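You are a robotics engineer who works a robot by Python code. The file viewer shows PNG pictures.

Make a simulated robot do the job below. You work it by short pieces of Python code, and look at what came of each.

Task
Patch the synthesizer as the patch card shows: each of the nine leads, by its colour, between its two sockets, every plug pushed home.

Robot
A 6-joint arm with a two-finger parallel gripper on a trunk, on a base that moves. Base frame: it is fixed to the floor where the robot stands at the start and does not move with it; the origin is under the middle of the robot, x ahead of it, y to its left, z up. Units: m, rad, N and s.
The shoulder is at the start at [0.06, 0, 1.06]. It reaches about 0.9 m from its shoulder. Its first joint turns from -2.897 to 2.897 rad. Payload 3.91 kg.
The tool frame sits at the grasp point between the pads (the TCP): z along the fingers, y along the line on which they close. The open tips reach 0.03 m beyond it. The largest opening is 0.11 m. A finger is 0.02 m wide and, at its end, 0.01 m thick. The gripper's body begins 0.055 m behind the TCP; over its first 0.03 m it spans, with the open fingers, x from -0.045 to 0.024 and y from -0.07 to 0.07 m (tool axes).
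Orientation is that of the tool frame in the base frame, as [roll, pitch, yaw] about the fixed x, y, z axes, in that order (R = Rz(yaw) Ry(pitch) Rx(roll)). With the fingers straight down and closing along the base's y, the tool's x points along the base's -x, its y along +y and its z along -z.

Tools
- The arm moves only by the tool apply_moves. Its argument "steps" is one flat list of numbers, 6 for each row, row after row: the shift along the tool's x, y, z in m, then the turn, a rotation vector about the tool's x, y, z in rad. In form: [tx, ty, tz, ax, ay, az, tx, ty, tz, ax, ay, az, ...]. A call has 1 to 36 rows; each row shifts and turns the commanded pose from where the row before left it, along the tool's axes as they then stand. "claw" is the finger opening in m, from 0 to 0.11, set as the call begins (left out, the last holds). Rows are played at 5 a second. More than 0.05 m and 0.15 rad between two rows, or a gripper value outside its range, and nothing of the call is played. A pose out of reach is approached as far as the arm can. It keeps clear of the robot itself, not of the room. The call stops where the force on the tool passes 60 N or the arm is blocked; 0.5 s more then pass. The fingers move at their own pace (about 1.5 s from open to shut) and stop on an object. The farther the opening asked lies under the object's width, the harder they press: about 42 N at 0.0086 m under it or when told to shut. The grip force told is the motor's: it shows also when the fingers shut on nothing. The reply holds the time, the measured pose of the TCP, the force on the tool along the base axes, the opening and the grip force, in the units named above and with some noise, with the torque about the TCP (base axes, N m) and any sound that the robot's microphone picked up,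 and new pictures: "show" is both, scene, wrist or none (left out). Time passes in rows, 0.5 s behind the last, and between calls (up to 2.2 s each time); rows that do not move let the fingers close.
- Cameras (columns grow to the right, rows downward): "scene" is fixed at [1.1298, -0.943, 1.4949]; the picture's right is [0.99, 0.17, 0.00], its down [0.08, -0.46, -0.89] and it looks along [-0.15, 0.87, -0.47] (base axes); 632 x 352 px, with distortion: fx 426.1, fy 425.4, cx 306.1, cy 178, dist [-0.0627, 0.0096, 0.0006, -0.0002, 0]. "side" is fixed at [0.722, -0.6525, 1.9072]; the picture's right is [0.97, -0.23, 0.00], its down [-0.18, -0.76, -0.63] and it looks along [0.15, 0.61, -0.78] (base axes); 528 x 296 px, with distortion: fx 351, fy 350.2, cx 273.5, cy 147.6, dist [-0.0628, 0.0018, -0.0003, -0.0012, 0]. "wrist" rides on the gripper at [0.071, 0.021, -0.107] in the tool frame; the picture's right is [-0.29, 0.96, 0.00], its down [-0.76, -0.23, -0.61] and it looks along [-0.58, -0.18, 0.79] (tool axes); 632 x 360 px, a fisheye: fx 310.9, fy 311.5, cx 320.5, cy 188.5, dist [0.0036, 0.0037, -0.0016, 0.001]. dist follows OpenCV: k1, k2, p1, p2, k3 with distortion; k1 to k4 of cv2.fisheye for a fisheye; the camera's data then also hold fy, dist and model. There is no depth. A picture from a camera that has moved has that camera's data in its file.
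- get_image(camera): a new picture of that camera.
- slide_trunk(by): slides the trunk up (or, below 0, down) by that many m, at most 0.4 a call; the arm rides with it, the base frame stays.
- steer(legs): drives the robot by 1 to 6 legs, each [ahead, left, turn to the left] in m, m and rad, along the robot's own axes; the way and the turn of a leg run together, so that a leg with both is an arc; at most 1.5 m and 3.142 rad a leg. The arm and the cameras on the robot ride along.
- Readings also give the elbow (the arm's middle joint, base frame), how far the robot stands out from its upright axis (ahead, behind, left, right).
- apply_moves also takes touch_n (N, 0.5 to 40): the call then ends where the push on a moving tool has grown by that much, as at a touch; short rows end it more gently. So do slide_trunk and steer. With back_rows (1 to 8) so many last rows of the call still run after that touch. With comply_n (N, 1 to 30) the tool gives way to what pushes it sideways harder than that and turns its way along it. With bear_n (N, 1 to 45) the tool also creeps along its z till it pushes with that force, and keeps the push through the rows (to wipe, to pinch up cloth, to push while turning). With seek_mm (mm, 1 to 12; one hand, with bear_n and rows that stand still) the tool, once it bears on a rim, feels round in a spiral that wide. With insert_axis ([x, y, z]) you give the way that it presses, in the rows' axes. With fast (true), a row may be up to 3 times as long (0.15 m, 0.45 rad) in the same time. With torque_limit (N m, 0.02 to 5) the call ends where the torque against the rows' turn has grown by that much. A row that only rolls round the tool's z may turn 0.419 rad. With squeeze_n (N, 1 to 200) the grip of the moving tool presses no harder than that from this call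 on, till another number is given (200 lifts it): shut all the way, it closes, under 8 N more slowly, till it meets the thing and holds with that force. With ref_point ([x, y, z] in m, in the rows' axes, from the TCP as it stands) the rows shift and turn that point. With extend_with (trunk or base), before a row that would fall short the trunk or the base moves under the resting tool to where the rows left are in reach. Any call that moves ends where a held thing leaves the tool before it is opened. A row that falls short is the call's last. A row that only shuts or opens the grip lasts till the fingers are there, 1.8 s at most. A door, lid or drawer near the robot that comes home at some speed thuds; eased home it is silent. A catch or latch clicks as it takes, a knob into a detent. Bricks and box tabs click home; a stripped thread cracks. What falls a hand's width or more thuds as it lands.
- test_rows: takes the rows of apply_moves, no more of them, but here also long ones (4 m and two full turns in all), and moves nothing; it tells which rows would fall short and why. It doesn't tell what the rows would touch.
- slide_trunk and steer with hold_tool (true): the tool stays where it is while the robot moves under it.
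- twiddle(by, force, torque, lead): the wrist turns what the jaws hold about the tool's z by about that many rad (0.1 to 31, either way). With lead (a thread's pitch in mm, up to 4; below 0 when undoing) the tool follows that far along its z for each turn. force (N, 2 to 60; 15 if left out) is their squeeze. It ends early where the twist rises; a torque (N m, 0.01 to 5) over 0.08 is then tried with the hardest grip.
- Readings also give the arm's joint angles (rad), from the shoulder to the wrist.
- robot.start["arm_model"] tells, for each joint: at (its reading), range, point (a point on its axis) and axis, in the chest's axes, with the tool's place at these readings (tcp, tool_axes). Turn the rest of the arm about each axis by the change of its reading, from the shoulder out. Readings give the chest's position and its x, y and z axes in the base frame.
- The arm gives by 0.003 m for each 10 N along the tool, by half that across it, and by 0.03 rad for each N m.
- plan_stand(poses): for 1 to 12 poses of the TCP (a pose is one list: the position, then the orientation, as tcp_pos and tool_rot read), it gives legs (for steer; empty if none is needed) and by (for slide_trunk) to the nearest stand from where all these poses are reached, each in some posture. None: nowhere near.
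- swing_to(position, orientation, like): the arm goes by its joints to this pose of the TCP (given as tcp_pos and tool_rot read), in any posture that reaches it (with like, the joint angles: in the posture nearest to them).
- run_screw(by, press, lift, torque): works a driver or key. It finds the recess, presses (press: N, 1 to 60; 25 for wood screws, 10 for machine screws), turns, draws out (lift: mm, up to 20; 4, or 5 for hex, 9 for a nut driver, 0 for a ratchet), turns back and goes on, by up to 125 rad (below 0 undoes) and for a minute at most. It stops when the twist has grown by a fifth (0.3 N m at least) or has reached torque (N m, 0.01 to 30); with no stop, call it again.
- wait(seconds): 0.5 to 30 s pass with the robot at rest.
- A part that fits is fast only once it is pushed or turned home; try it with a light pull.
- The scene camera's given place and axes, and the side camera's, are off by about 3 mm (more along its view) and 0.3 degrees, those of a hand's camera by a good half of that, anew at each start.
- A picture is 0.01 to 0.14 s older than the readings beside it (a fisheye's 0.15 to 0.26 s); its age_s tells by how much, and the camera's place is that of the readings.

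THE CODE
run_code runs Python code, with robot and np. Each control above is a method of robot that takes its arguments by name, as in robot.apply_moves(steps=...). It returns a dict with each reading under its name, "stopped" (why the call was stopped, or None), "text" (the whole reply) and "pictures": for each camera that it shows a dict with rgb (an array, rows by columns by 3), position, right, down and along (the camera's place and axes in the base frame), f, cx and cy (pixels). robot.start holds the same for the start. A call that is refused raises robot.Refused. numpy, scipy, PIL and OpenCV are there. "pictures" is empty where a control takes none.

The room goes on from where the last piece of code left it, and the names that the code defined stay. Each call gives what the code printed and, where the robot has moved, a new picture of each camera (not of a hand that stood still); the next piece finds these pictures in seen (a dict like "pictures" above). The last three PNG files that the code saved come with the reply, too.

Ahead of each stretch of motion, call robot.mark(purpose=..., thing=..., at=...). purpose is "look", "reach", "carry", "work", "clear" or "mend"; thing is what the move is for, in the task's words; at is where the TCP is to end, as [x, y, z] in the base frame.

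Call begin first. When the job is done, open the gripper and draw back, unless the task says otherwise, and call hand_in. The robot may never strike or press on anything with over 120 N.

Request:
begin()

```text
The code runs in /workdir/runs/start0.
time_s: 0.0
tcp_pos: [0.3548, 0.179, 1.2699]
tool_rot: [-3.139, 0.0, 3.141]
contact_force: [-0.3, 0.6, 0.3]
moment: [0.04, 0.0, -0.01]
width: 0.1098
finger_force: 0.1
joint angles: [-0.543, 0.113, 0.0, 1.218, 0.0, 1.81, 0.543]
elbow: [0.0675, 0.0081, 1.4248]
trunk travel left (down, up): [-0.5, 0.09]
robot x, y, heading: [0.0023, -0.0004, -0.002]
stands out: [0.408, 0.296, 0.296, 0.296]
chest position: [-0.0003, -0.0003, 1.0598]
chest axes: [[1.0, 0.0, -0.0002], [0.0, 1.0, -0.0007], [0.0002, 0.0007, 1.0]]
at 0 s; pictures: scene, wrist, side
```

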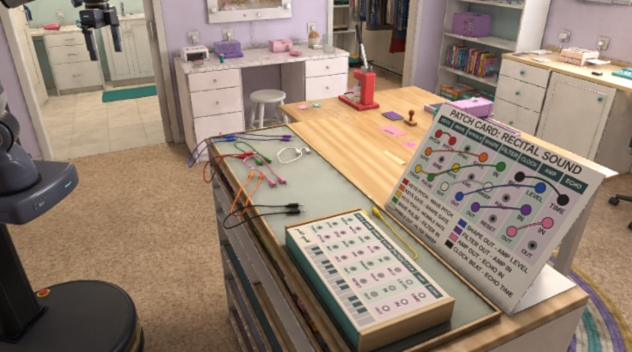

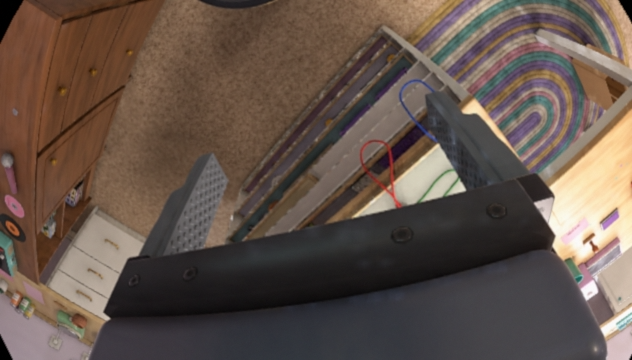

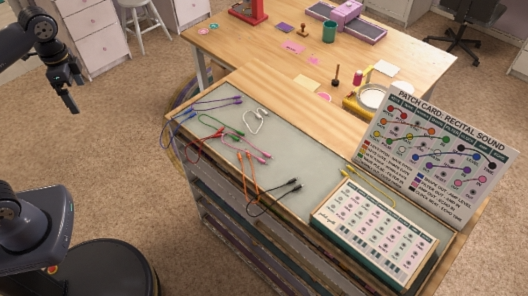

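```python
import numpy as np, cv2, json
from PIL import Image
print({k:(v if k not in('pictures',) else None) for k,v in robot.start.items()})
P=robot.start['pictures']
for k,v in P.items():
    print(k,{a:b for a,b in v.items() if a!='rgb'}, v['rgb'].shape)
def up(img,box=None,s=3,name='a.png'):
    if box: img=img[box[1]:box[3],box[0]:box[2]]
    im=cv2.resize(img,None,fx=s,fy=s,interpolation=cv2.INTER_CUBIC)
    Image.fromarray(im).save(name)
up(P['scene']['rgb'],(370,90,632,330),5,'a.png')
up(P['side']['rgb'],(150,70,528,296),4,'b.png')
up(P['scene']['rgb'],(170,110,480,352),4,'c.png')
```

```text
{'stopped': None, 'text': 'time_s: 0.0\ntcp_pos: [0.3548, 0.179, 1.2699]\ntool_rot: [-3.139, 0.0, 3.141]\ncontact_force: [-0.3, 0.6, 0.3]\nmoment: [0.04, 0.0, -0.01]\nwidth: 0.1098\nfinger_force: 0.1\njoint angles: [-0.543, 0.113, 0.0, 1.218, 0.0, 1.81, 0.543]\nelbow: [0.0675, 0.0081, 1.4248]\ntrunk travel left (down, up): [-0.5, 0.09]\nrobot x, y, heading: [0.0023, -0.0004, -0.002]\nstands out: [0.408, 0.296, 0.296, 0.296]\nchest position: [-0.0003, -0.0003, 1.0598]\nchest axes: [[1.0, 0.0, -0.0002], [0.0, 1.0, -0.0007], [0.0002, 0.0007, 1.0]]', 'time_s': 0.0, 'tcp_pos': [0.3548, 0.179, 1.2699], 'tool_rot': [-3.139, 0.0, 3.141], 'contact_force': [-0.3, 0.6, 0.3], 'moment': [0.04, 0.0, -0.01], 'width': 0.1098, 'finger_force': 0.1, 'joint angles': [-0.543, 0.113, 0.0, 1.218, 0.0, 1.81, 0.543], 'elbow': [0.0675, 0.0081, 1.4248], 'trunk travel left (down, up)': [-0.5, 0.09], 'robot x, y, heading': [0.0023, -0.0004, -0.002], 'stands out': [0.408, 0.296, 0.296, 0.296], 'chest position': [-0.0003, -0.0003, 1.0598], 'chest axes': [[1.0, 0.0, -0.0002], [0.0, 1.0, -0.0007], [0.0002, 0.0007, 1.0]], 'pictures': None, 'arm_model': {'at': [-0.54315, 0.1131, 0.0, 1.21894, -0.00017, 1.80956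, 0.54227], 'range': [[-2.86234, 2.86234], [-1.46608, 2.05949], [0.0, 0.0], [0.03491, 2.6529], [-2.86234, 2.86234], [-2.00713, 2.00713], [-3.00197, 3.00197]], 'point': [[0.0598, -0.0007, -0.1655], [0.0598, -0.0008, 0.0002], [0.0703, 0.0055, 0.1087], [0.0693, 0.0048, 0.3652], [0.1649, 0.0624, 0.3616], [0.3549, 0.1771, 0.4158], [0.3549, 0.1771, 0.3458]], 'axis': [[0.0002, 0.0007, -1.0], [-0.5168, 0.8561, 0.0005], [0.0, 0.0, 0.0], [-0.5168, 0.8561, 0.0005], [0.8318, 0.5019, 0.2371], [-0.5167, 0.8562, 0.0003], [0.0004, 0.0006, -1.0]], 'slides': [False, False, False, False, False, False, False], 'tcp': [0.355, 0.1772, 0.2108], 'tool_axes': [[-1.0, -0.0008, -0.0004], [-0.0008, 1.0, 0.0006], [0.0004, 0.0006, -1.0]]}}
scene {'position': array([ 1.1298, -0.943 ,  1.4949]), 'right': array([0.9863, 0.1651, 0.    ]), 'down': array([ 0.0768, -0.4589, -0.8852]), 'along': array([-0.1461,  0.873 , -0.4653]), 'f': 426.1, 'cx': 306.1, 'cy': 178.0, 'fy': 425.4, 'dist': array([-0.0627,  0.0096,  0.0006, -0.0002,  0.    ]), 'model': 'radial', 'age_s': 0.092} (352, 632, 3)
wrist {'position': array([0.2832, 0.2012, 1.378 ]), 'right': array([ 0.2899,  0.9571, -0.0017]), 'down': array([ 0.7605, -0.2292,  0.6077]), 'along': array([ 0.5811, -0.1774, -0.7942]), 'f': 310.9, 'cx': 320.5, 'cy': 188.5, 'fy': 311.5, 'dist': array([ 0.0036,  0.0037, -0.0016,  0.001 ]), 'model': 'fisheye', 'age_s': 0.246} (360, 632, 3)
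side {'position': array([ 0.722 , -0.6525,  1.9072]), 'right': array([ 0.9726, -0.2323,  0.    ]), 'down': array([-0.1804, -0.7552, -0.6301]), 'along': array([ 0.1464,  0.6129, -0.7765]), 'f': 351.0, 'cx': 273.5, 'cy': 147.6, 'fy': 350.2, 'dist': array([-0.0628,  0.0018, -0.0003, -0.0012,  0.    ]), 'model': 'radial', 'age_s': 0.122} (296, 528, 3)
at 0 s; pictures: a.png, b.png, c.png
```

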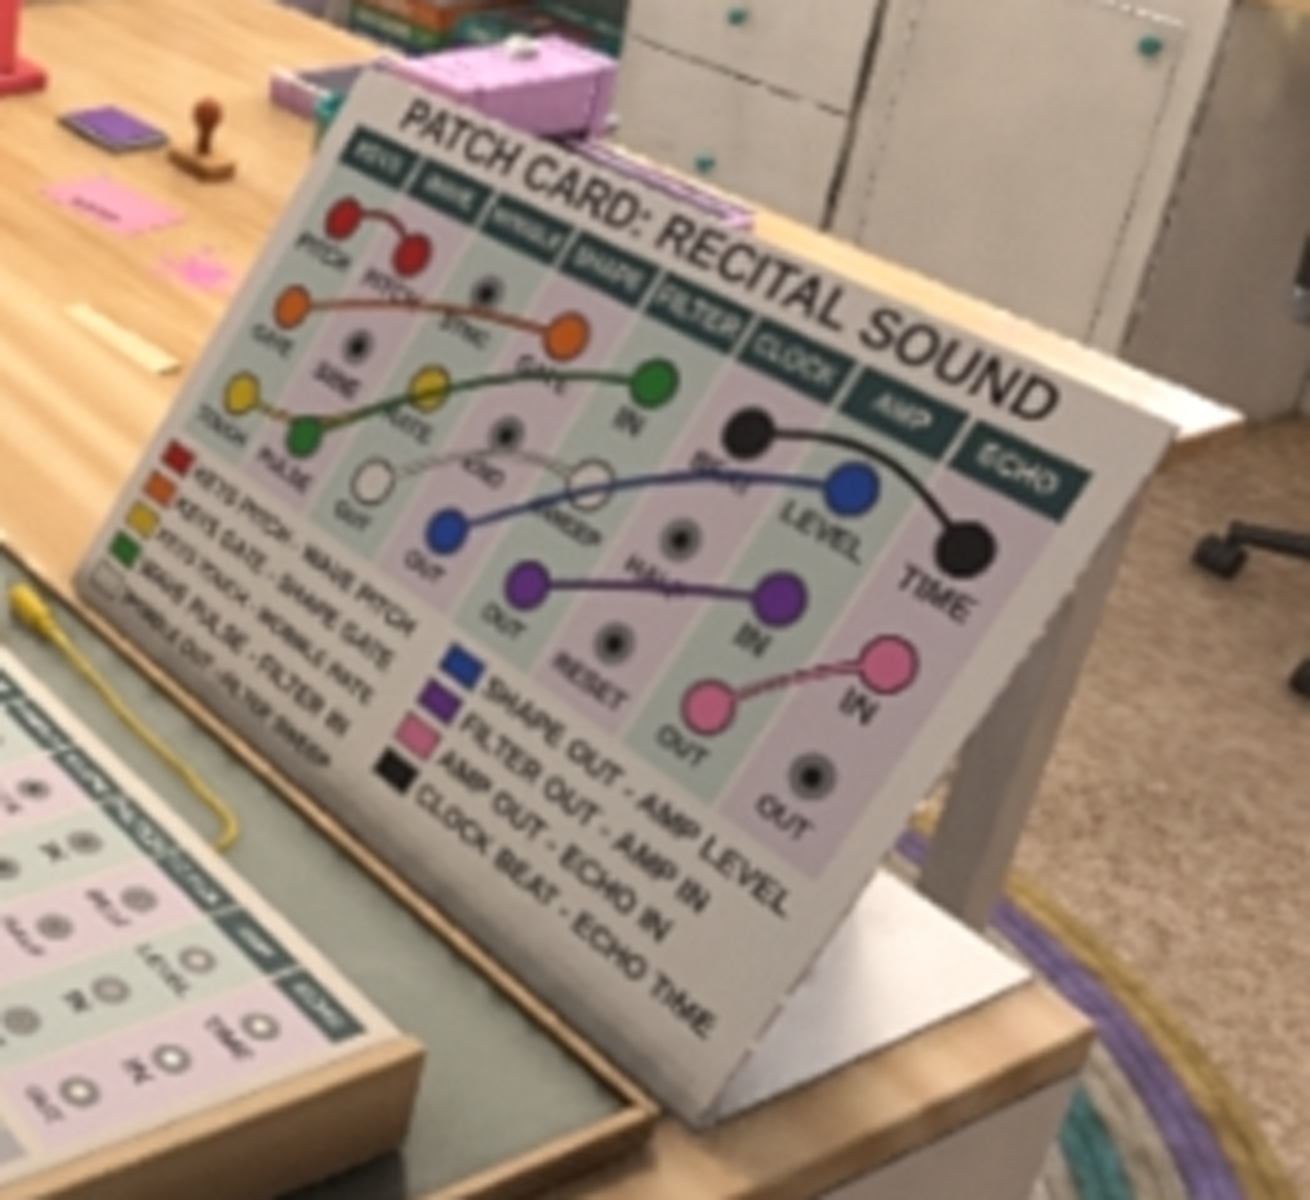

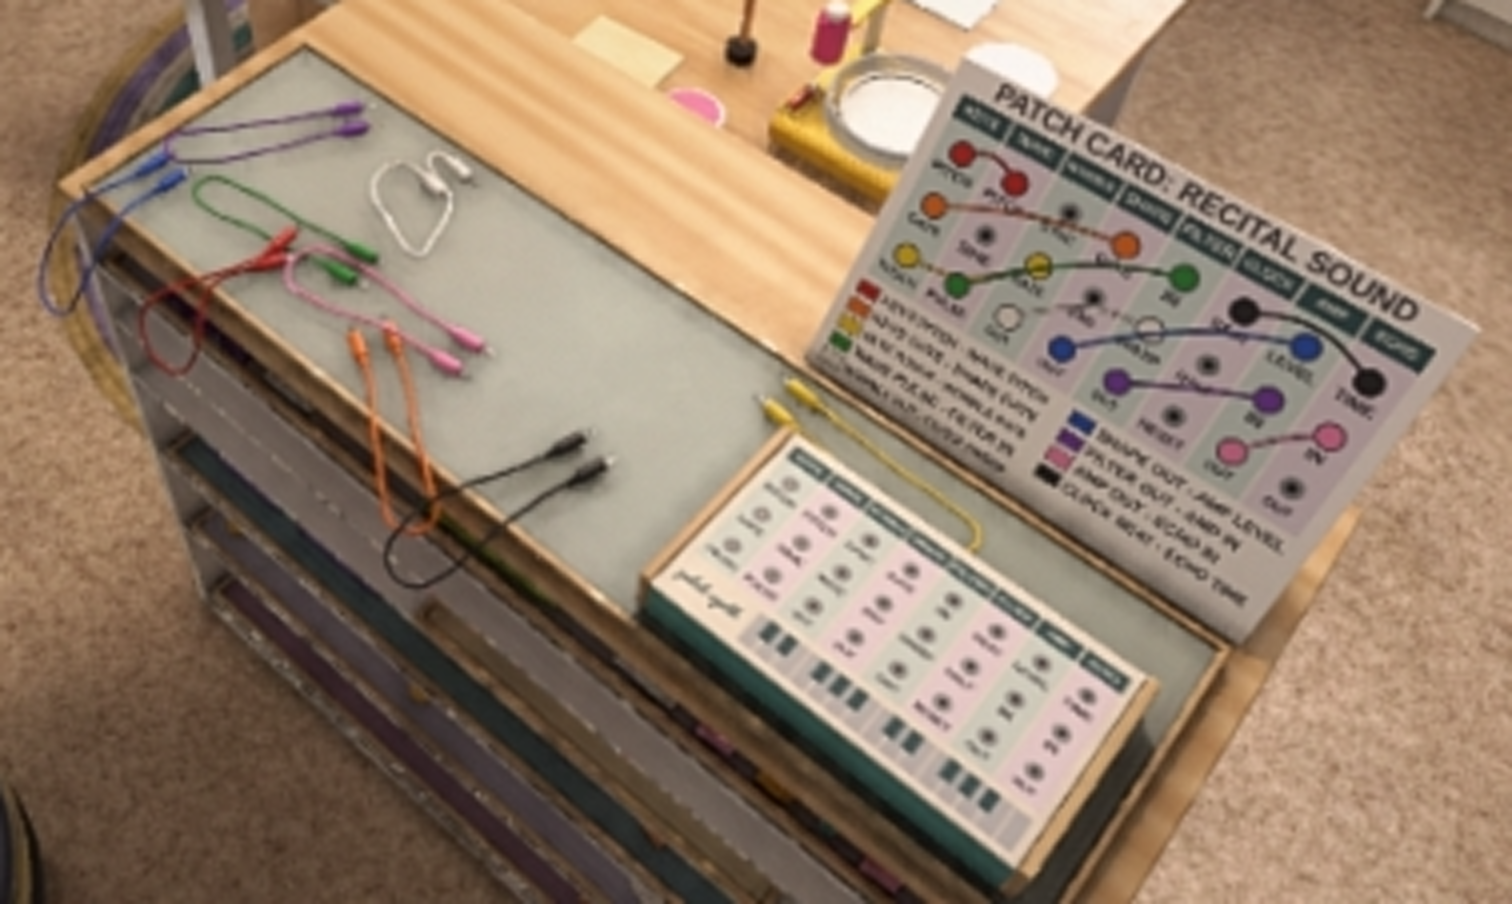

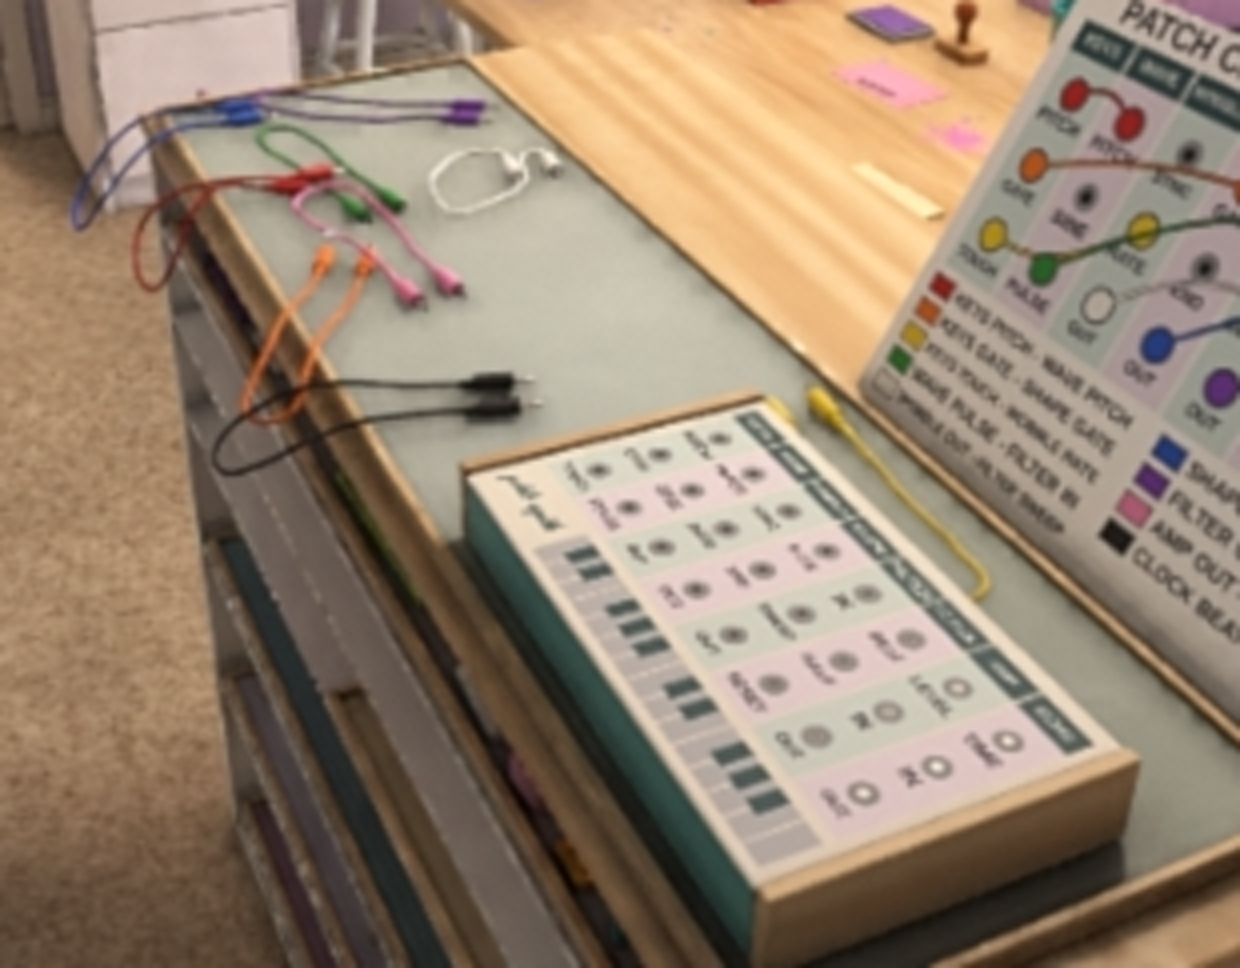

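```python
from scipy.spatial.transform import Rotation as Rot
from scipy.optimize import least_squares
def camR(c): 
    R=np.stack([c['right'],c['down'],c['along']],1).astype(float)
    U,_,V=np.linalg.svd(R); return U@V
def K(c): return np.array([[c['f'],0,c['cx']],[0,c['fy'],c['cy']],[0,0,1.]])
def proj(c,X):
    X=np.atleast_2d(np.array(X,float)); p=(X-c['position'])@camR(c)
    if c['model']=='fisheye':
        r=np.hypot(p[:,0],p[:,1]); th=np.arctan2(r,p[:,2]); k=c['dist']
        td=th*(1+k[0]*th**2+k[1]*th**4+k[2]*th**6+k[3]*th**8)
        s=td/np.maximum(r,1e-12)
        return np.stack([c['f']*p[:,0]*s+c['cx'],c['fy']*p[:,1]*s+c['cy']],1)
    uv,_=cv2.projectPoints(p.reshape(-1,1,3),np.zeros(3),np.zeros(3),K(c),np.array(c['dist'],float))
    return uv.reshape(-1,2)
def ray(c,uv):
    uv=np.atleast_2d(np.array(uv,float))
    if c['model']=='fisheye':
        x=(uv[:,0]-c['cx'])/c['f'];y=(uv[:,1]-c['cy'])/c['fy'];td=np.hypot(x,y);th=td.copy();k=c['dist']
        for _ in range(10): th=td/(1+k[0]*th**2+k[1]*th**4+k[2]*th**6+k[3]*th**8)
        s=np.sin(th)/np.maximum(td,1e-12); d=np.stack([x*s,y*s,np.cos(th)],1)
    else:
        n=cv2.undistortPoints(uv.reshape(-1,1,2),K(c),np.array(c['dist'],float)).reshape(-1,2)
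        d=np.c_[n,np.ones(len(n))]; d/=np.linalg.norm(d,axis=1)[:,None]
    return d@camR(c).T
def onz(c,uv,z):
    d=ray(c,uv); t=(z-c['position'][2])/d[:,2]; return c['position']+d*t[:,None]
def tri(obs):
    A=np.zeros((3,3));b=np.zeros(3)
    for c,uv in obs:
        d=ray(c,uv)[0];M=np.eye(3)-np.outer(d,d);A+=M;b+=M@c['position']
    X=np.linalg.solve(A,b)
    return X,[np.round(proj(c,X)[0]-uv,2) for c,uv in obs]
def avg(cam,n=8):
    ims=[]
    for i in range(n):
        r=robot.get_image(camera=cam); c=r['pictures'][cam]; ims.append(c['rgb'].astype(float))
    c=dict(c); c['rgb']=np.clip(np.mean(ims,0),0,255).round().astype(np.uint8); c['std']=np.std(ims,0).mean(); c['t']=r.get('time_s')
    return c
S0=avg('scene',6); D0=avg('side',6)
print(S0['std'],D0['std'],S0['t'],D0['t'])
def u2(p,box,s): return ((p[0]+.5)/s-.5+box[0],(p[1]+.5)/s-.5+box[1])
bs=(170,110);bd=(150,70)
pairs={'s00':((720,439),(790,484)),'s02':((598,470),(733,545)),'s70':((1008,742),(1087,696)),'s72':((864,793),(1034,772)),
'blk1':((490,382),(570,443)),'blk2':((497,406),(590,472)),'pink1':((447,281),(470,341)),'pur':((467,107),(347,109)),'yel':((824,405),(803,395)),'cornerFL':((143,118),(60,186)),'cornerBL':((465,60),(305,45))}
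for k,(a,b) in pairs.items():
    print(k,*tri([(S0,u2(a,bs,4)),(D0,u2(b,bd,4))]))
```

```text
0.6662398994618176 0.663593745797977 None None
s00 [ 1.09036169 -0.12849897  0.960672  ] [array([-1.4 ,  0.91]), array([ 0.82, -0.87])]
s02 [ 1.02693795 -0.17066955  0.96121961] [array([-1.2 ,  0.78]), array([ 0.68, -0.77])]
s70 [ 1.23640994 -0.34996941  0.95902509] [array([-1.45,  0.93]), array([ 0.76, -0.74])]
s72 [ 1.17285515 -0.39197274  0.95934961] [array([-1.61,  1.05]), array([ 0.79, -0.87])]
blk1 [ 0.93775675 -0.02625263  0.92251059] [array([-0.84,  0.54]), array([ 0.5 , -0.58])]
blk2 [ 0.94720979 -0.0578392   0.92398367] [array([-1.36,  0.86]), array([ 0.8 , -0.92])]
pink1 [0.88082334 0.09881631 0.92478576] [array([-1.16,  0.73]), array([ 0.72, -0.82])]
pur [0.825966   0.42552337 0.92264112] [array([-1.13,  0.74]), array([ 0.79, -0.86])]
yel [ 1.14848597 -0.02595727  0.92519181] [array([-1.59,  1.04]), array([ 0.97, -0.97])]
cornerFL [0.52857151 0.40619756 0.90049773] [array([-1.16,  0.66]), array([ 0.8, -0.9])]
cornerBL [0.79979946 0.53586839 0.92363785] [array([-1.34,  0.88]), array([ 0.96, -1.04])]
at 0 s; pictures: none, as the robot has not moved
```

```python
TH=np.radians(33.5)
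U=np.array([np.cos(TH),np.sin(TH),0]);V=np.array([-np.sin(TH),np.cos(TH),0]);Z=np.array([0,0,1.])
def D2B(u,v,z): return u*U+v*V+z*Z
def B2D(X): X=np.array(X); return np.stack([X@U,X@V,X@Z],-1)
def ortho(c,z,ur,vr,res=0.0005,grid=0.05,name=None,pts=None):
    us=np.arange(ur[1],ur[0],-res);vs=np.arange(vr[1],vr[0],-res)
    VV,UU=np.meshgrid(vs,us)
    X=UU[...,None]*U+VV[...,None]*V+z*Z
    uv=proj(c,X.reshape(-1,3)).reshape(X.shape[0],X.shape[1],2).astype(np.float32)
    im=cv2.remap(c['rgb'],uv[...,0],uv[...,1],cv2.INTER_CUBIC)
    if grid:
        for u in np.arange(np.ceil(ur[0]/grid)*grid,ur[1],grid):
            y=int(round((ur[1]-u)/res)); cv2.line(im,(0,y),(12,y),(255,0,0),1); cv2.putText(im,'%.3f'%u,(14,y+4),0,0.4,(255,0,0),1)
            for v in np.arange(np.ceil(vr[0]/grid)*grid,vr[1],grid):
                x=int(round((vr[1]-v)/res)); cv2.drawMarker(im,(x,y),(0,0,255),cv2.MARKER_CROSS,5,1)
        for v in np.arange(np.ceil(vr[0]/grid)*grid,vr[1],grid):
            x=int(round((vr[1]-v)/res)); cv2.line(im,(x,0),(x,12),(255,0,0),1); cv2.putText(im,'%.3f'%v,(x-20,24),0,0.4,(255,0,0),1)
    if pts is not None:
        for p in pts: cv2.circle(im,(int(round((vr[1]-p[1])/res)),int(round((ur[1]-p[0])/res))),2,(0,255,255),-1)
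    if name: Image.fromarray(im).save(name)
    return im
ortho(D0,0.922,(0.55,1.1),(-1.1,0.1),0.0008,name='a.png');ortho(S0,0.922,(0.55,1.1),(-1.1,0.1),0.0008,name='b.png')
a=ortho(S0,0.96,(0.68,0.92),(-1.05,-0.65),0.0004,grid=0.05);b=ortho(D0,0.96,(0.68,0.92),(-1.05,-0.65),0.0004)
Image.fromarray(np.vstack([a,b])).save('c.png')
```

```text
at 0 s; pictures: a.png, b.png, c.png
```

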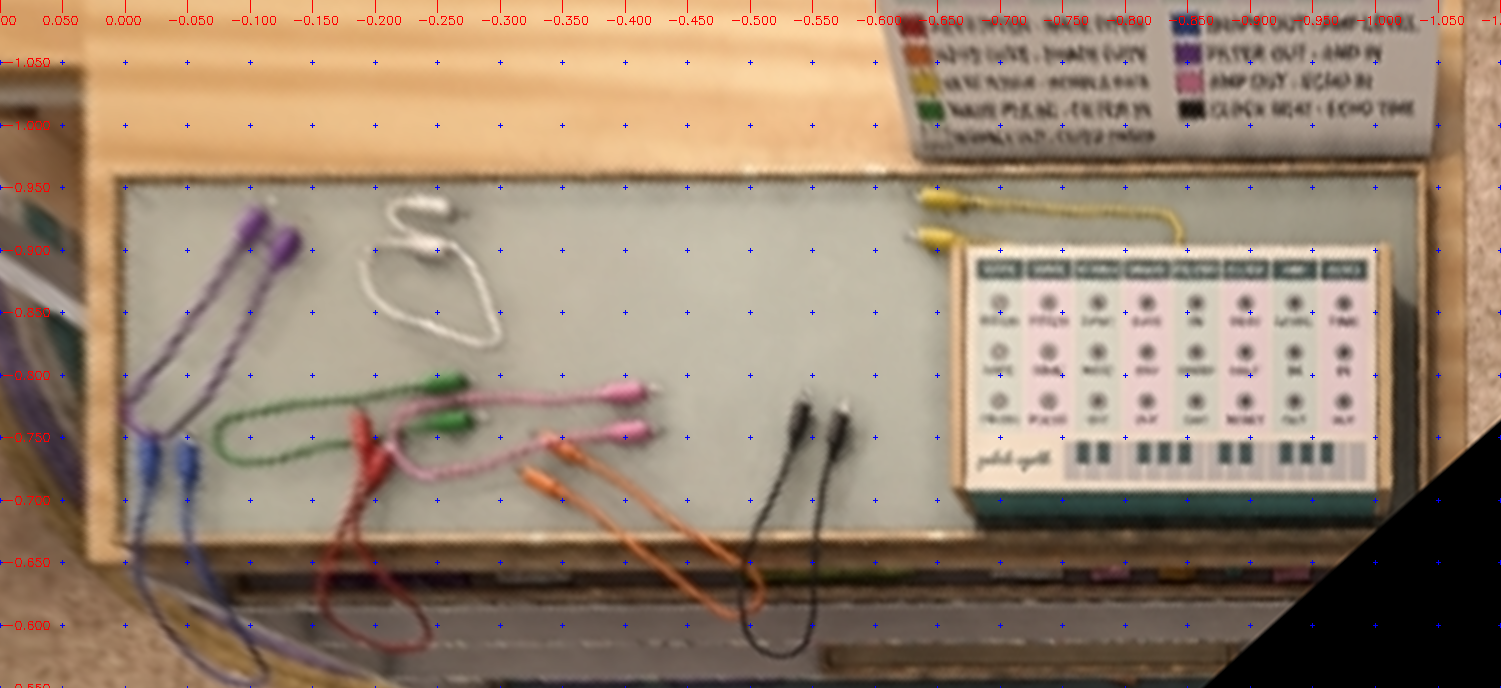

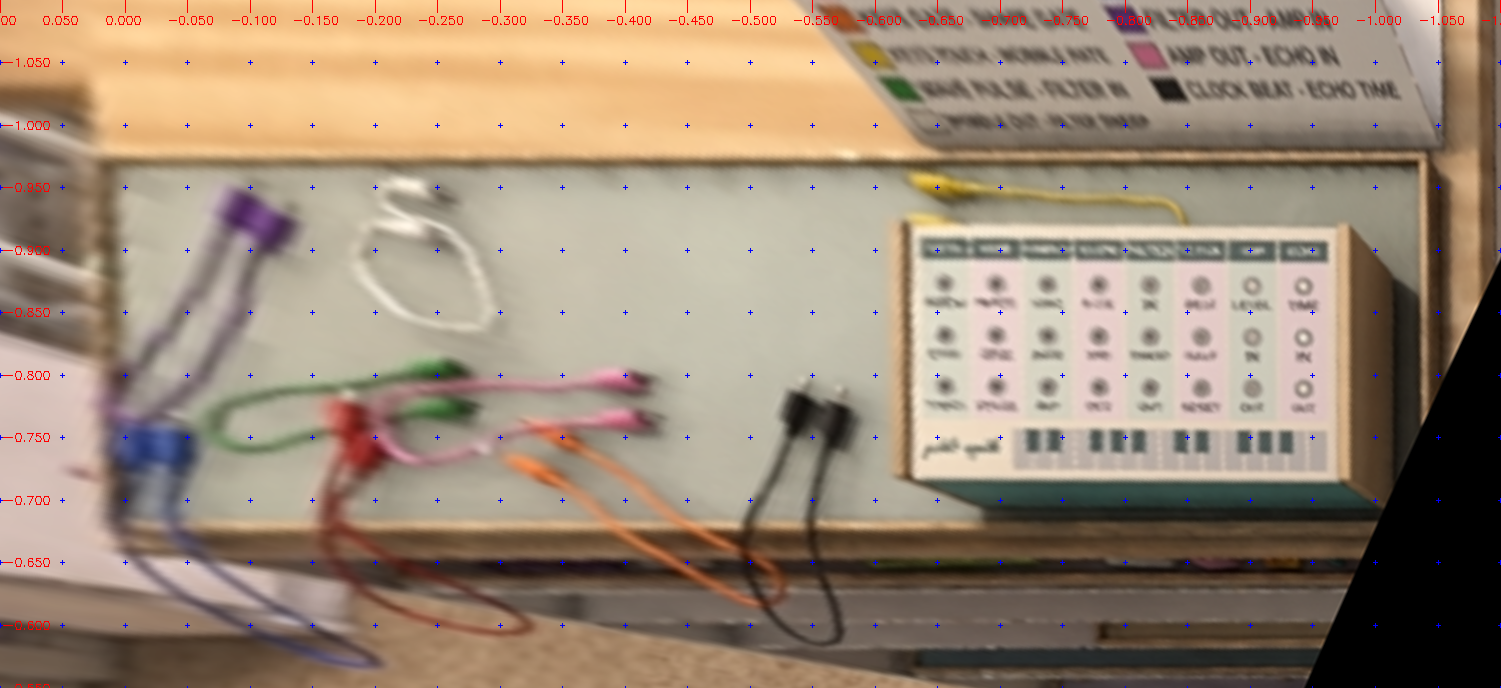

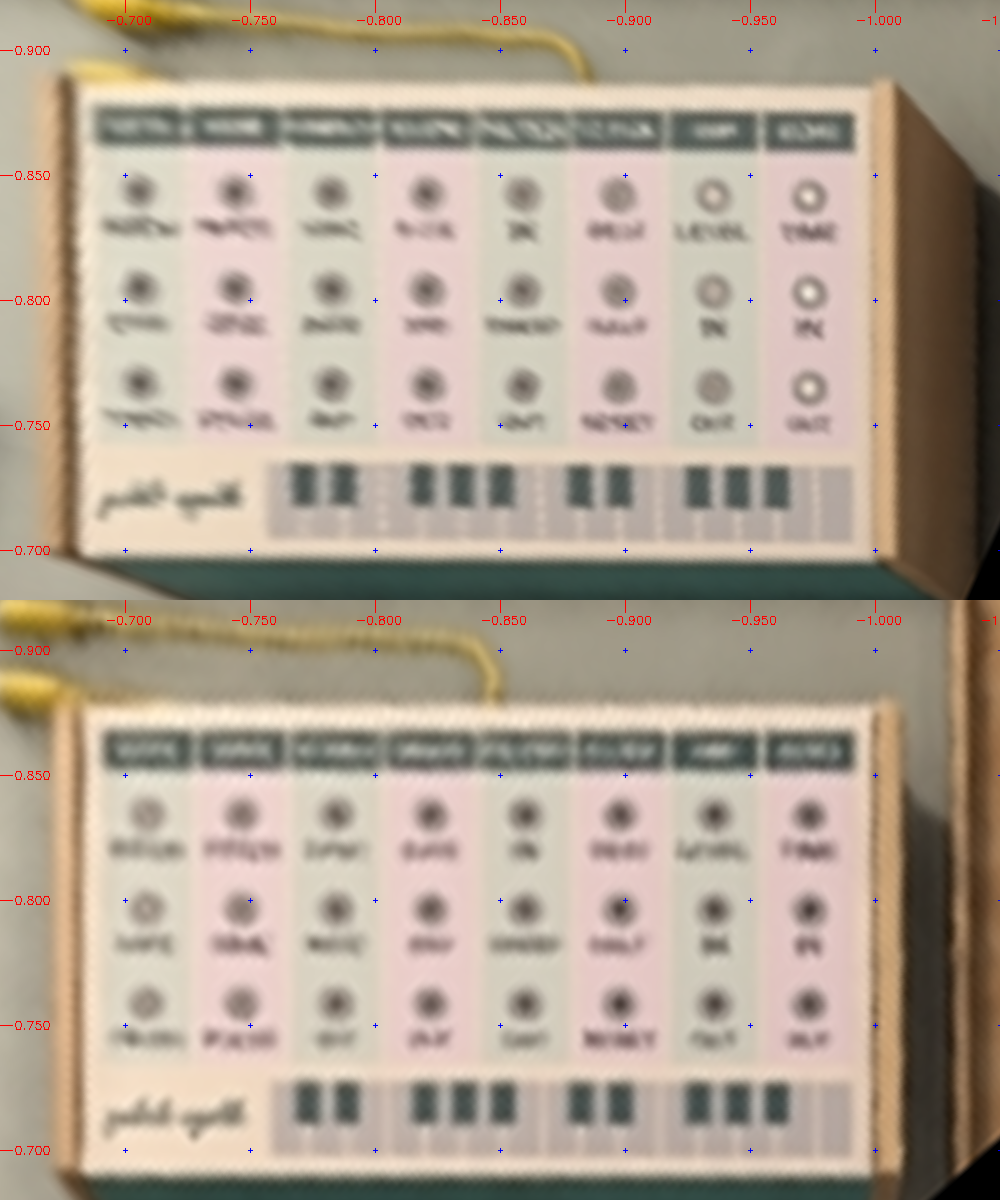

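```python
up(S0['rgb'],(40,0,170,80),8,'a.png')
up(D0['rgb'],(0,0,110,125),8,'b.png')
W0=avg('wrist',3)
up(W0['rgb'],None,2,'c.png')
print(B2D(onz(D0,u2((205,605),bd,4),0.0)), B2D(onz(D0,u2((205,605),bd,4),0.05)))
print(B2D(onz(D0,u2((530,900),bd,4),0.0)))
for k,(a,b) in {'handle':((335,697),(422,612)),'sh1':((208,545),(165,445)),'sh2':((225,680),(188,522)),'sh3':((240,812),(210,590))}.items():
    X,e=tri([(S0,u2(a,bs,4)),(D0,u2(b,bd,4))]);print(k,B2D(X),e)
```

```text
[[0.65963683 0.0447768  0.        ]] [[0.64868595 0.01889105 0.05      ]]
[[ 0.67386466 -0.60158642  0.        ]]
handle [ 0.67672419 -0.43594573  0.60575195] [array([-0.78,  0.5 ]), array([ 0.41, -0.55])]
sh1 [0.67926392 0.03686278 0.4247156 ] [array([-0.65,  0.39]), array([ 0.39, -0.48])]
sh2 [0.67733978 0.0349172  0.2428398 ] [array([-1.19,  0.72]), array([ 0.68, -0.85])]
sh3 [0.67677889 0.03704276 0.04406225] [array([-1.1 ,  0.69]), array([ 0.61, -0.79])]
at 0 s; pictures: a.png, b.png, c.png
```

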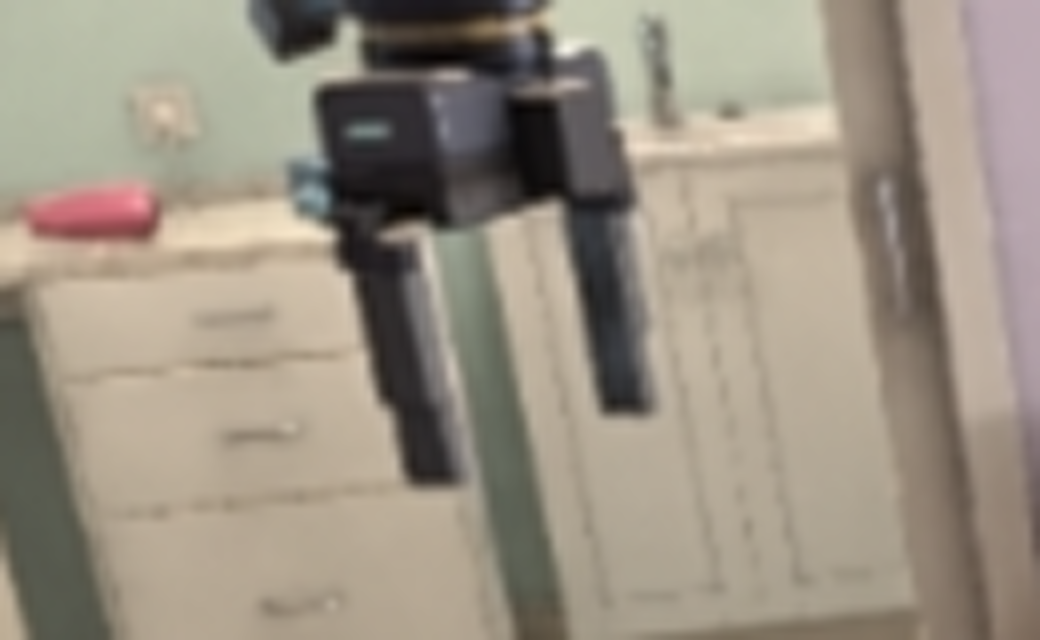

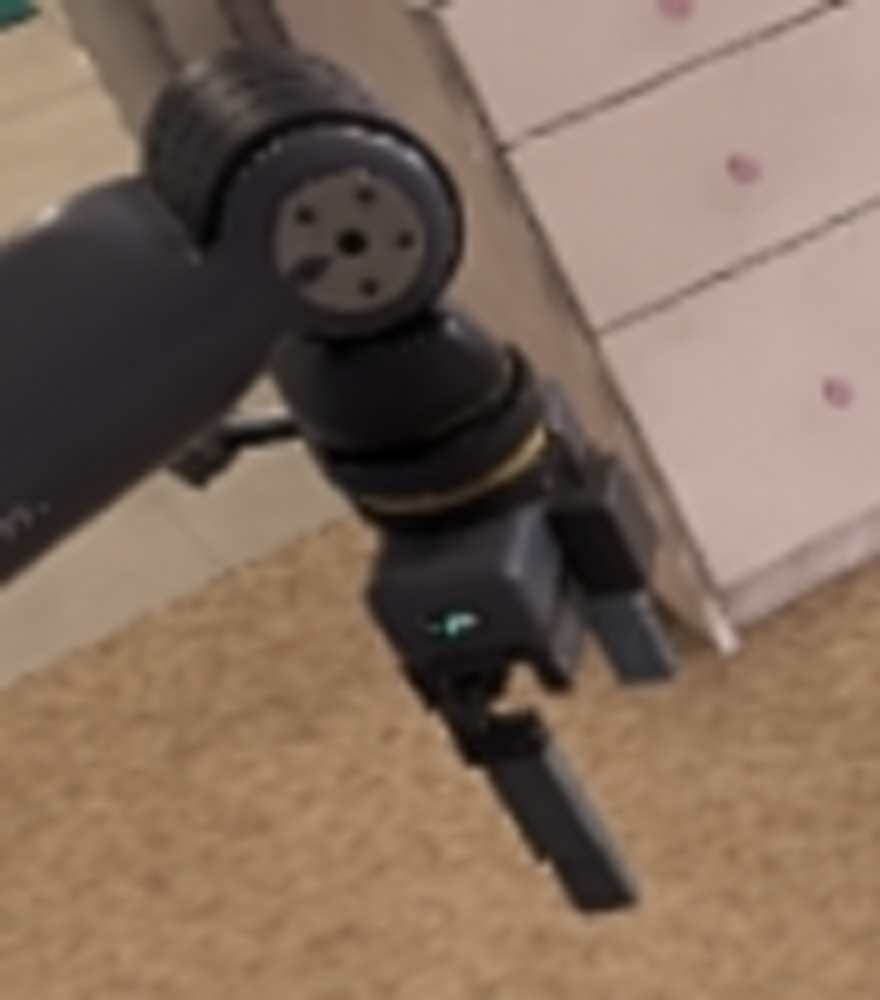

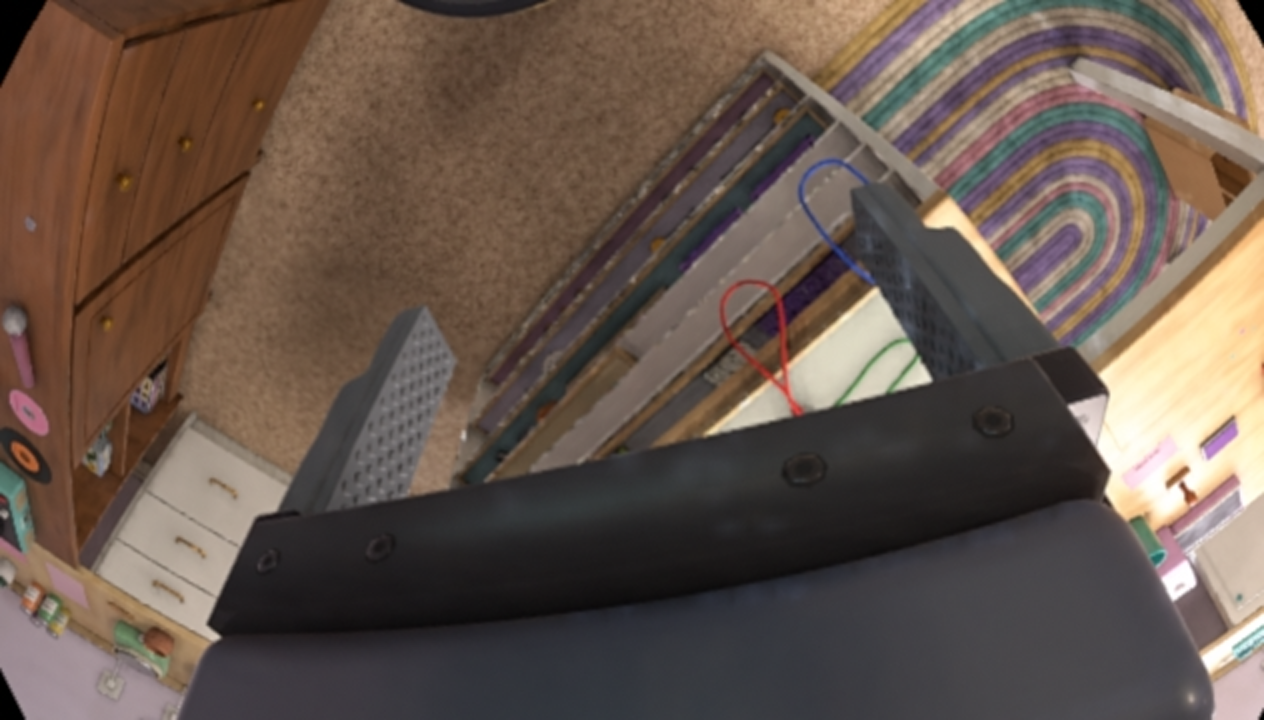

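```python
for p in [(325,0),(260,150),(210,295),(180,400),(195,413),(290,475),(765,55),(485,380),(470,15)]:
    X=onz(W0,u2(p,(0,0),2),0.0)[0]; print(p,X.round(3),B2D(X).round(3))
for p in [(122,38),(75,310),(78,565)]:
    print(p,[B2D(onz(W0,u2(p,(0,0),2),z)[0]).round(3) for z in (0.75,0.9)])
def pose(r): return np.array(r['tcp_pos']),Rot.from_euler('xyz',r['tool_rot']).as_matrix()
p0,R0=pose(robot.start)
WC=dict(W0); WC['position']=R0.T@(W0['position']-p0)
for k in('right','down','along'): WC[k]=R0.T@W0[k]
print(WC['position'],camR(WC))
for y,pts in((-0.055,[(425,307),(457,360),(408,497),(322,508)]),(0.055,[(850,190),(857,250),(935,380)])):
    for p in pts:
        d=ray(WC,u2(p,(0,0),2))[0];t=(y-WC['position'][1])/d[1];print(y,p,(WC['position']+t*d).round(4))
r=robot.get_image(camera='wrist');print(r.keys());print(r['text'])
```

```text
(325, 0) [ 0.073 -0.477  0.   ] [-0.202 -0.438  0.   ]
(260, 150) [ 0.323 -0.82   0.   ] [-0.183 -0.862  0.   ]
(210, 295) [ 0.621 -1.255  0.   ] [-0.175 -1.389  0.   ]
(180, 400) [ 0.913 -1.71   0.   ] [-0.182 -1.93   0.   ]
(195, 413) [ 0.983 -1.685  0.   ] [-0.11  -1.947  0.   ]
(290, 475) [ 1.349 -1.466  0.   ] [ 0.316 -1.968  0.   ]
(765, 55) [0.532 0.402 0.   ] [0.665 0.042 0.   ]
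(485, 380) [ 1.171 -0.538  0.   ] [ 0.68  -1.095  0.   ]
(470, 15) [ 0.253 -0.175  0.   ] [ 0.114 -0.286  0.   ]
(122, 38) [array([-0.147, -0.363,  0.75 ]), array([-0.029, -0.274,  0.9  ])]
(75, 310) [array([-0.135, -0.837,  0.75 ]), array([-0.02 , -0.634,  0.9  ])]
(78, 565) [array([-0.144, -1.885,  0.75 ]), array([-0.027, -1.432,  0.9  ])]
[ 0.07161314  0.02187722 -0.10815708] [[-2.89288073e-01 -7.60566867e-01 -5.81249045e-01]
 [ 9.57241777e-01 -2.30338965e-01 -1.75020406e-01]
 [-7.69581613e-04 -6.07027184e-01  7.94680694e-01]]
-0.055 (425, 307) [ 0.0119 -0.055   0.026 ]
-0.055 (457, 360) [-0.0069 -0.055   0.0273]
-0.055 (408, 497) [-0.0074 -0.055  -0.0227]
-0.055 (322, 508) [ 0.0129 -0.055  -0.0435]
0.055 (850, 190) [0.0118 0.055  0.0265]
0.055 (857, 250) [-0.0052  0.055   0.0278]
0.055 (935, 380) [-0.0061  0.055  -0.0241]
dict_keys(['stopped', 'text', 'taken', 'pictures'])
taken
at 0 s; pictures: none, as the robot has not moved
```

```python
for i in range(3):
    c=robot.get_image(camera='wrist')['pictures']['wrist'];print(c['position'],c['along'],c['right'])
AM=robot.start['arm_model'];Q0=np.array(AM['at']);QR=np.array(AM['range']);JP=np.array(AM['point']);JA=np.array(AM['axis'])
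T0p=np.array(AM['tcp']);T0R=np.array(AM['tool_axes']).T
IDX=[0,1,3,4,5,6]
def fk(q,all=False):
    R=np.eye(3);t=np.zeros(3);pts=[];axs=[]
    for i in IDX:
        a=JA[i]/np.linalg.norm(JA[i]);pts.append(R@JP[i]+t);axs.append(R@a)
        Ri=Rot.from_rotvec(a*(q[i]-Q0[i])).as_matrix()
        t=t+R@(JP[i]-Ri@JP[i]);R=R@Ri
    p=R@T0p+t;Rt=R@T0R
    return (p,Rt,np.array(pts),np.array(axs)) if all else (p,Rt)
def ik(p,R,q,base,it=60):
    # base=(x,y,heading,chest z)
    Rb=Rot.from_euler('z',base[2]).as_matrix();pc=Rb.T@(p-np.array([base[0],base[1],base[3]]));Rc=Rb.T@R
    q=np.array(q,float)
    for _ in range(it):
        pp,RR,pts,axs=fk(q,True)
        e=np.r_[pc-pp,0.3*Rot.from_matrix(Rc@RR.T).as_rotvec()]
        if np.linalg.norm(e)<1e-4:break
        J=np.vstack([np.cross(axs,pp-pts).T,0.3*axs.T])
        dq=J.T@np.linalg.solve(J@J.T+1e-4*np.eye(6),e);m=np.abs(dq).max()
        if m>0.3:dq*=0.3/m
        q[IDX]+=dq
    return q,np.linalg.norm(e)
def margin(q): return min(min(q[i]-QR[i,0],QR[i,1]-q[i]) for i in IDX)
def hdir(deg): return np.cos(np.radians(deg))*U+np.sin(np.radians(deg))*V
def Rgrasp(deg,al=45):
    a=hdir(deg);al=np.radians(al);z=np.sin(al)*a-np.cos(al)*Z;x=np.cos(al)*a+np.sin(al)*Z
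    return np.stack([x,np.cross(z,x),z],1)
def Rins(deg,al=45):
    h=hdir(deg);al=np.radians(al);z=np.cos(al)*h-np.sin(al)*Z;x=-np.sin(al)*h-np.cos(al)*Z
    return np.stack([x,np.cross(z,x),z],1)
def basep(u,v,zc=1.06,hd=0): b=D2B(u,v,0);return (b[0],b[1],TH+np.radians(hd),zc)
def wrapq(q):
    q=q.copy()
    for i in(4,6): q[i]=(q[i]+np.pi)%(2*np.pi)-np.pi
    return q
np.set_printoptions(precision=4,suppress=True,linewidth=160)
qs=np.array([0,0.4,0,1.2,0,1.0,0])
for vb in(-0.45,-0.6,-0.75):
  for zc in (1.06,):
    b=basep(0.25,vb,zc);print('base',vb,zc)
    for n,p,R in [('c7r0',D2B(0.838,-0.975,1.0),Rins(0)),('c7r0hi',D2B(0.838,-0.8,1.3),Rins(0)),('c0r2',D2B(0.762,-0.708,1.0),Rins(0)),('c6r2',D2B(0.762,-0.936,1.0),Rins(0)),('blk',D2B(0.74,-0.567,0.945),Rgrasp(-8)),('2nd',D2B(0.8,-0.45,0.945),Rgrasp(90)),('2ndpanel',D2B(0.8,-0.75,0.99),Rgrasp(90)),('org',D2B(0.72,-0.33,0.945),Rgrasp(55)),('red',D2B(0.75,-0.19,0.945),Rgrasp(10)),('grn',D2B(0.79,-0.25,0.945),Rgrasp(-90)),('wht',D2B(0.935,-0.24,0.945),Rgrasp(-95)),('blue',D2B(0.73,-0.05,0.945),Rgrasp(0)),('pur',D2B(0.9,-0.125,0.945),Rgrasp(-30))]:
        best=None
        for q7 in(-2,0,2):
            q,e=ik(p,R,qs+np.array([0,0,0,0,0,0,q7]),b);q=wrapq(q)
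            if best is None or (e<1e-3,margin(q))>(best[1]<1e-3,margin(best[0])):best=(q,e)
        print('  ',n,best[0].round(2),'ok' if best[1]<1e-3 else 'FAIL',round(margin(best[0]),2))
```

```text
[0.2832 0.2012 1.378 ] [ 0.5811 -0.1774 -0.7942] [ 0.2899  0.9571 -0.0017]
[0.2832 0.2012 1.378 ] [ 0.5811 -0.1774 -0.7942] [ 0.2899  0.9571 -0.0017]
[0.2832 0.2012 1.378 ] [ 0.5811 -0.1774 -0.7942] [ 0.2899  0.9571 -0.0017]
base -0.45 1.06
   c7r0 [ 0.94  1.17  0.    0.57  0.74  1.01 -1.22] ok 0.54
   c7r0hi [ 0.74  0.63  0.    0.64  0.52  1.28 -0.73] ok 0.61
   c0r2 [ 0.7   0.55  0.    1.73  1.18  0.51 -1.67] ok 0.92
   c6r2 [ 1.01  0.93  0.    1.03  0.86  0.9  -1.47] ok 0.99
   blk [0.32 0.51 0.   2.08 2.62 0.26 0.38] ok 0.24
   2nd [0.29 0.88 0.   1.34 0.78 1.3  0.92] ok 0.71
   2ndpanel [0.74 1.23 0.   0.48 0.6  1.95 0.91] ok 0.05
   org [-0.01  0.55  0.    2.    1.48  0.62  0.9 ] ok 0.65
   red [-0.67  0.64  0.    1.83 -1.69  0.35 -1.07] ok 0.83
   grn [-0.62  1.06  0.    0.96 -0.61  1.63 -0.82] ok 0.37
   wht [-0.51  1.5   0.    0.07 -0.67  1.97 -1.11] FAIL 0.03
   blue [-0.97  0.83  0.    1.44 -1.12  0.71 -1.34] ok 1.21
   pur [-0.71  1.12  0.    0.85 -0.87  1.06 -1.51] ok 0.82
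base -0.6 1.06
   c7r0 [ 0.77  0.84  0.    1.21  0.89  0.69 -1.37] ok 1.17
   c7r0hi [ 0.48  0.35  0.    1.04  0.38  1.06 -0.54] ok 0.94
   c0r2 [ 0.34  0.4   0.    1.98  1.52  0.23 -1.76] ok 0.68
   c6r2 [ 0.83  0.66  0.    1.53  1.06  0.64 -1.61] ok 1.12
   blk [-0.19  0.5   0.    2.11 -2.33  0.32 -0.55] ok 0.53
   2nd [-0.01  0.84  0.    1.42  0.92  1.1   1.05] ok 0.91
   2ndpanel [0.54 0.94 0.   1.05 0.65 1.62 0.9 ] ok 0.39
   org [-0.44  0.61  0.    1.89  1.75  0.37  0.99] ok 0.76
   red [-0.91  0.83  0.    1.44 -1.16  0.55 -1.47] ok 1.22
   grn [-0.8   1.43  0.    0.2  -0.59  2.05 -0.9 ] ok -0.05
   wht [-0.68  1.48  0.    0.1  -0.55  2.01 -0.92] FAIL 0.0
   blue [-1.11  1.13  0.    0.83 -0.87  0.98 -1.6 ] ok 0.8
   pur [-0.87  1.52  0.    0.02 -0.76  1.45 -1.72] FAIL -0.01
base -0.75 1.06
   c7r0 [ 0.53  0.64  0.    1.57  1.06  0.42 -1.41] ok 1.08
   c7r0hi [ 0.13  0.22  0.    1.19  0.11  0.95 -0.15] ok 1.06
   c0r2 [-0.14  0.37  0.    2.02 -1.84  0.1   1.94] ok 0.63
   c6r2 [ 0.54  0.47  0.    1.87  1.32  0.39 -1.71] ok 0.78
   blk [-0.62  0.59  0.    1.92 -1.57  0.51 -0.99] ok 0.73
   2nd [-0.31  0.88  0.    1.33  0.99  0.94  1.26] ok 1.07
   2ndpanel [0.29 0.8  0.   1.32 0.76 1.37 0.99] ok 0.64
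   org [-0.75  0.75  0.    1.6   1.43  0.15  1.56] ok 1.06
   red [-1.06  1.12  0.    0.85 -0.85  0.82 -1.76] ok 0.81
   grn [-0.93  1.51  0.    0.05 -0.44  2.17 -0.73] FAIL -0.16
   wht [-0.8   1.51  0.    0.03 -0.4   2.11 -0.74] FAIL -0.1
   blue [-1.2   1.52  0.    0.02 -0.71  1.3  -1.88] FAIL -0.02
   pur [-0.98  1.52  0.    0.04 -0.71  1.47 -1.64] FAIL 0.0
at 0 s; pictures: none, as the robot has not moved
```

```python
from scipy.spatial.transform import Slerp
def seg(p0,R0,p1,R1,ds=0.04,da=0.13,via=None,n=None):
    rv=Rot.from_matrix(R0.T@R1).as_rotvec() if via is None else np.array(via,float)
    if n is None: n=int(max(1,np.ceil(np.linalg.norm(p1-p0)/ds),np.ceil(np.linalg.norm(rv)/da)))
    return [(p0+(p1-p0)*k/n,R0@Rot.from_rotvec(rv*k/n).as_matrix()) for k in range(1,n+1)]
def simpath(path,q,b):
    qs_=[];worst=9;sing=9;jump=0
    for p,R in path:
        q2,e=ik(p,R,q,b,30)
        if e>1e-3: return None,-9,0,9
        jump=max(jump,np.abs(q2-q).max());q=q2;qs_.append(q);worst=min(worst,margin(q));sing=min(sing,abs(q[5]))
    return qs_,worst,sing,jump
def rollz(R,a): return R@Rot.from_rotvec([0,0,a]).as_matrix()
qstart=np.array(robot.start['joint angles'])
for vb in(-0.55,-0.62,-0.7,-0.78):
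  for zc in(0.9,0.98,1.06):
    b=basep(0.28,vb,zc)
    Rb=Rot.from_euler('z',b[2]).as_matrix();pp,RR=fk(qstart);ps=Rb@pp+np.array([b[0],b[1],b[3]]);Rs=Rb@RR
    Rg=Rgrasp(-8);pg=D2B(0.74,-0.567,0.945)
    path=seg(ps,Rs,pg+0.08*Z,Rg)+seg(pg+0.08*Z,Rg,pg,Rg)
    n1=len(path)
    ph=D2B(0.76,-0.68,1.3);Rh=rollz(Rg,np.pi)
    path+=seg(pg,Rg,ph,Rh,via=[0,0,np.pi]);pi_=D2B(0.82,-0.975,1.0)
    path+=seg(ph,Rh,pi_,Rins(0));n2=len(path)
    p2=D2B(0.8,-0.75,0.99);path+=seg(pi_,Rins(0),p2,Rgrasp(90))
    qq,w,s,j=simpath(path,qstart,b)
    print(vb,zc,round(w,2),round(s,2),round(j,2),None if qq is None else (qq[n1-1].round(2),qq[n2-1].round(2),qq[-1].round(2)))
```

```text
-0.55 0.9 0.02 0.36 0.28 (array([-0.02, -0.01,  0.  ,  2.03, -0.32,  0.36, -2.73]), array([ 0.9 ,  0.69,  0.  ,  0.96,  0.69,  1.06, -1.11]), array([0.64, 0.8 , 0.  , 0.8 , 0.67, 1.98, 1.06]))
-0.55 0.98 0.19 0.11 0.78 (array([-0.02,  0.18,  0.  ,  2.16, -1.31,  0.11, -1.72]), array([ 0.9 ,  0.75,  0.  ,  1.1 ,  0.78,  0.91, -1.28]), array([0.64, 0.85, 0.  , 0.95, 0.62, 1.82, 0.93]))
-0.55 1.06 0.08 0.05 1.15 (array([-0.02,  0.44,  0.  ,  2.22, -2.78,  0.32, -0.23]), array([ 0.9 ,  0.85,  0.  ,  1.19,  0.91,  0.78, -1.47]), array([0.64, 0.95, 0.  , 1.03, 0.61, 1.68, 0.83]))
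-0.62 0.9 0.15 0.47 0.21 (array([-0.28,  0.02,  0.  ,  2.  , -0.69,  0.47, -2.2 ]), array([ 0.81,  0.54,  0.  ,  1.19,  0.69,  0.94, -1.1 ]), array([0.54, 0.68, 0.  , 1.  , 0.68, 1.85, 1.1 ]))
-0.62 0.98 0.19 0.3 0.43 (array([-0.28,  0.2 ,  0.  ,  2.13, -1.33,  0.3 , -1.51]), array([ 0.81,  0.61,  0.  ,  1.33,  0.82,  0.78, -1.29]), array([0.54, 0.75, 0.  , 1.14, 0.66, 1.7 , 0.97]))
-0.62 1.06 0.2 0.23 0.54 (array([-0.28,  0.46,  0.  ,  2.19, -2.25,  0.38, -0.55]), array([ 0.81,  0.73,  0.  ,  1.41,  0.99,  0.66, -1.52]), array([0.54, 0.85, 0.  , 1.21, 0.65, 1.55, 0.86]))
-0.7 0.9 0.17 0.63 0.21 (array([-0.54,  0.11,  0.  ,  1.92, -0.85,  0.63, -1.88]), array([ 0.69,  0.39,  0.  ,  1.4 ,  0.67,  0.81, -1.02]), array([0.4 , 0.58, 0.  , 1.16, 0.72, 1.72, 1.16]))
-0.7 0.98 0.19 0.49 0.26 (array([-0.54,  0.28,  0.  ,  2.03, -1.24,  0.49, -1.42]), array([ 0.69,  0.48,  0.  ,  1.53,  0.84,  0.65, -1.25]), array([0.4 , 0.66, 0.  , 1.29, 0.71, 1.56, 1.03]))
-0.7 1.06 0.2 0.43 0.32 (array([-0.54,  0.51,  0.  ,  2.09, -1.8 ,  0.47, -0.8 ]), array([ 0.69,  0.62,  0.  ,  1.61,  1.11,  0.52, -1.57]), array([0.4 , 0.77, 0.  , 1.37, 0.72, 1.42, 0.9 ]))
-0.78 0.9 0.16 0.69 0.23 (array([-0.74,  0.24,  0.  ,  1.78, -0.89,  0.78, -1.72]), array([ 0.52,  0.27,  0.  ,  1.55,  0.59,  0.69, -0.86]), array([0.24, 0.51, 0.  , 1.27, 0.76, 1.59, 1.26]))
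-0.78 0.98 0.19 0.51 0.29 (array([-0.74,  0.39,  0.  ,  1.88, -1.14,  0.64, -1.39]), array([ 0.52,  0.37,  0.  ,  1.69,  0.81,  0.51, -1.13]), array([0.24, 0.59, 0.  , 1.39, 0.76, 1.44, 1.11]))
-0.78 1.06 0.2 0.34 0.38 (array([-0.74,  0.58,  0.  ,  1.93, -1.49,  0.58, -0.97]), array([ 0.52,  0.52,  0.  ,  1.77,  1.24,  0.38, -1.6 ]), array([0.24, 0.72, 0.  , 1.47, 0.79, 1.3 , 0.97]))
at 0 s; pictures: none, as the robot has not moved
```

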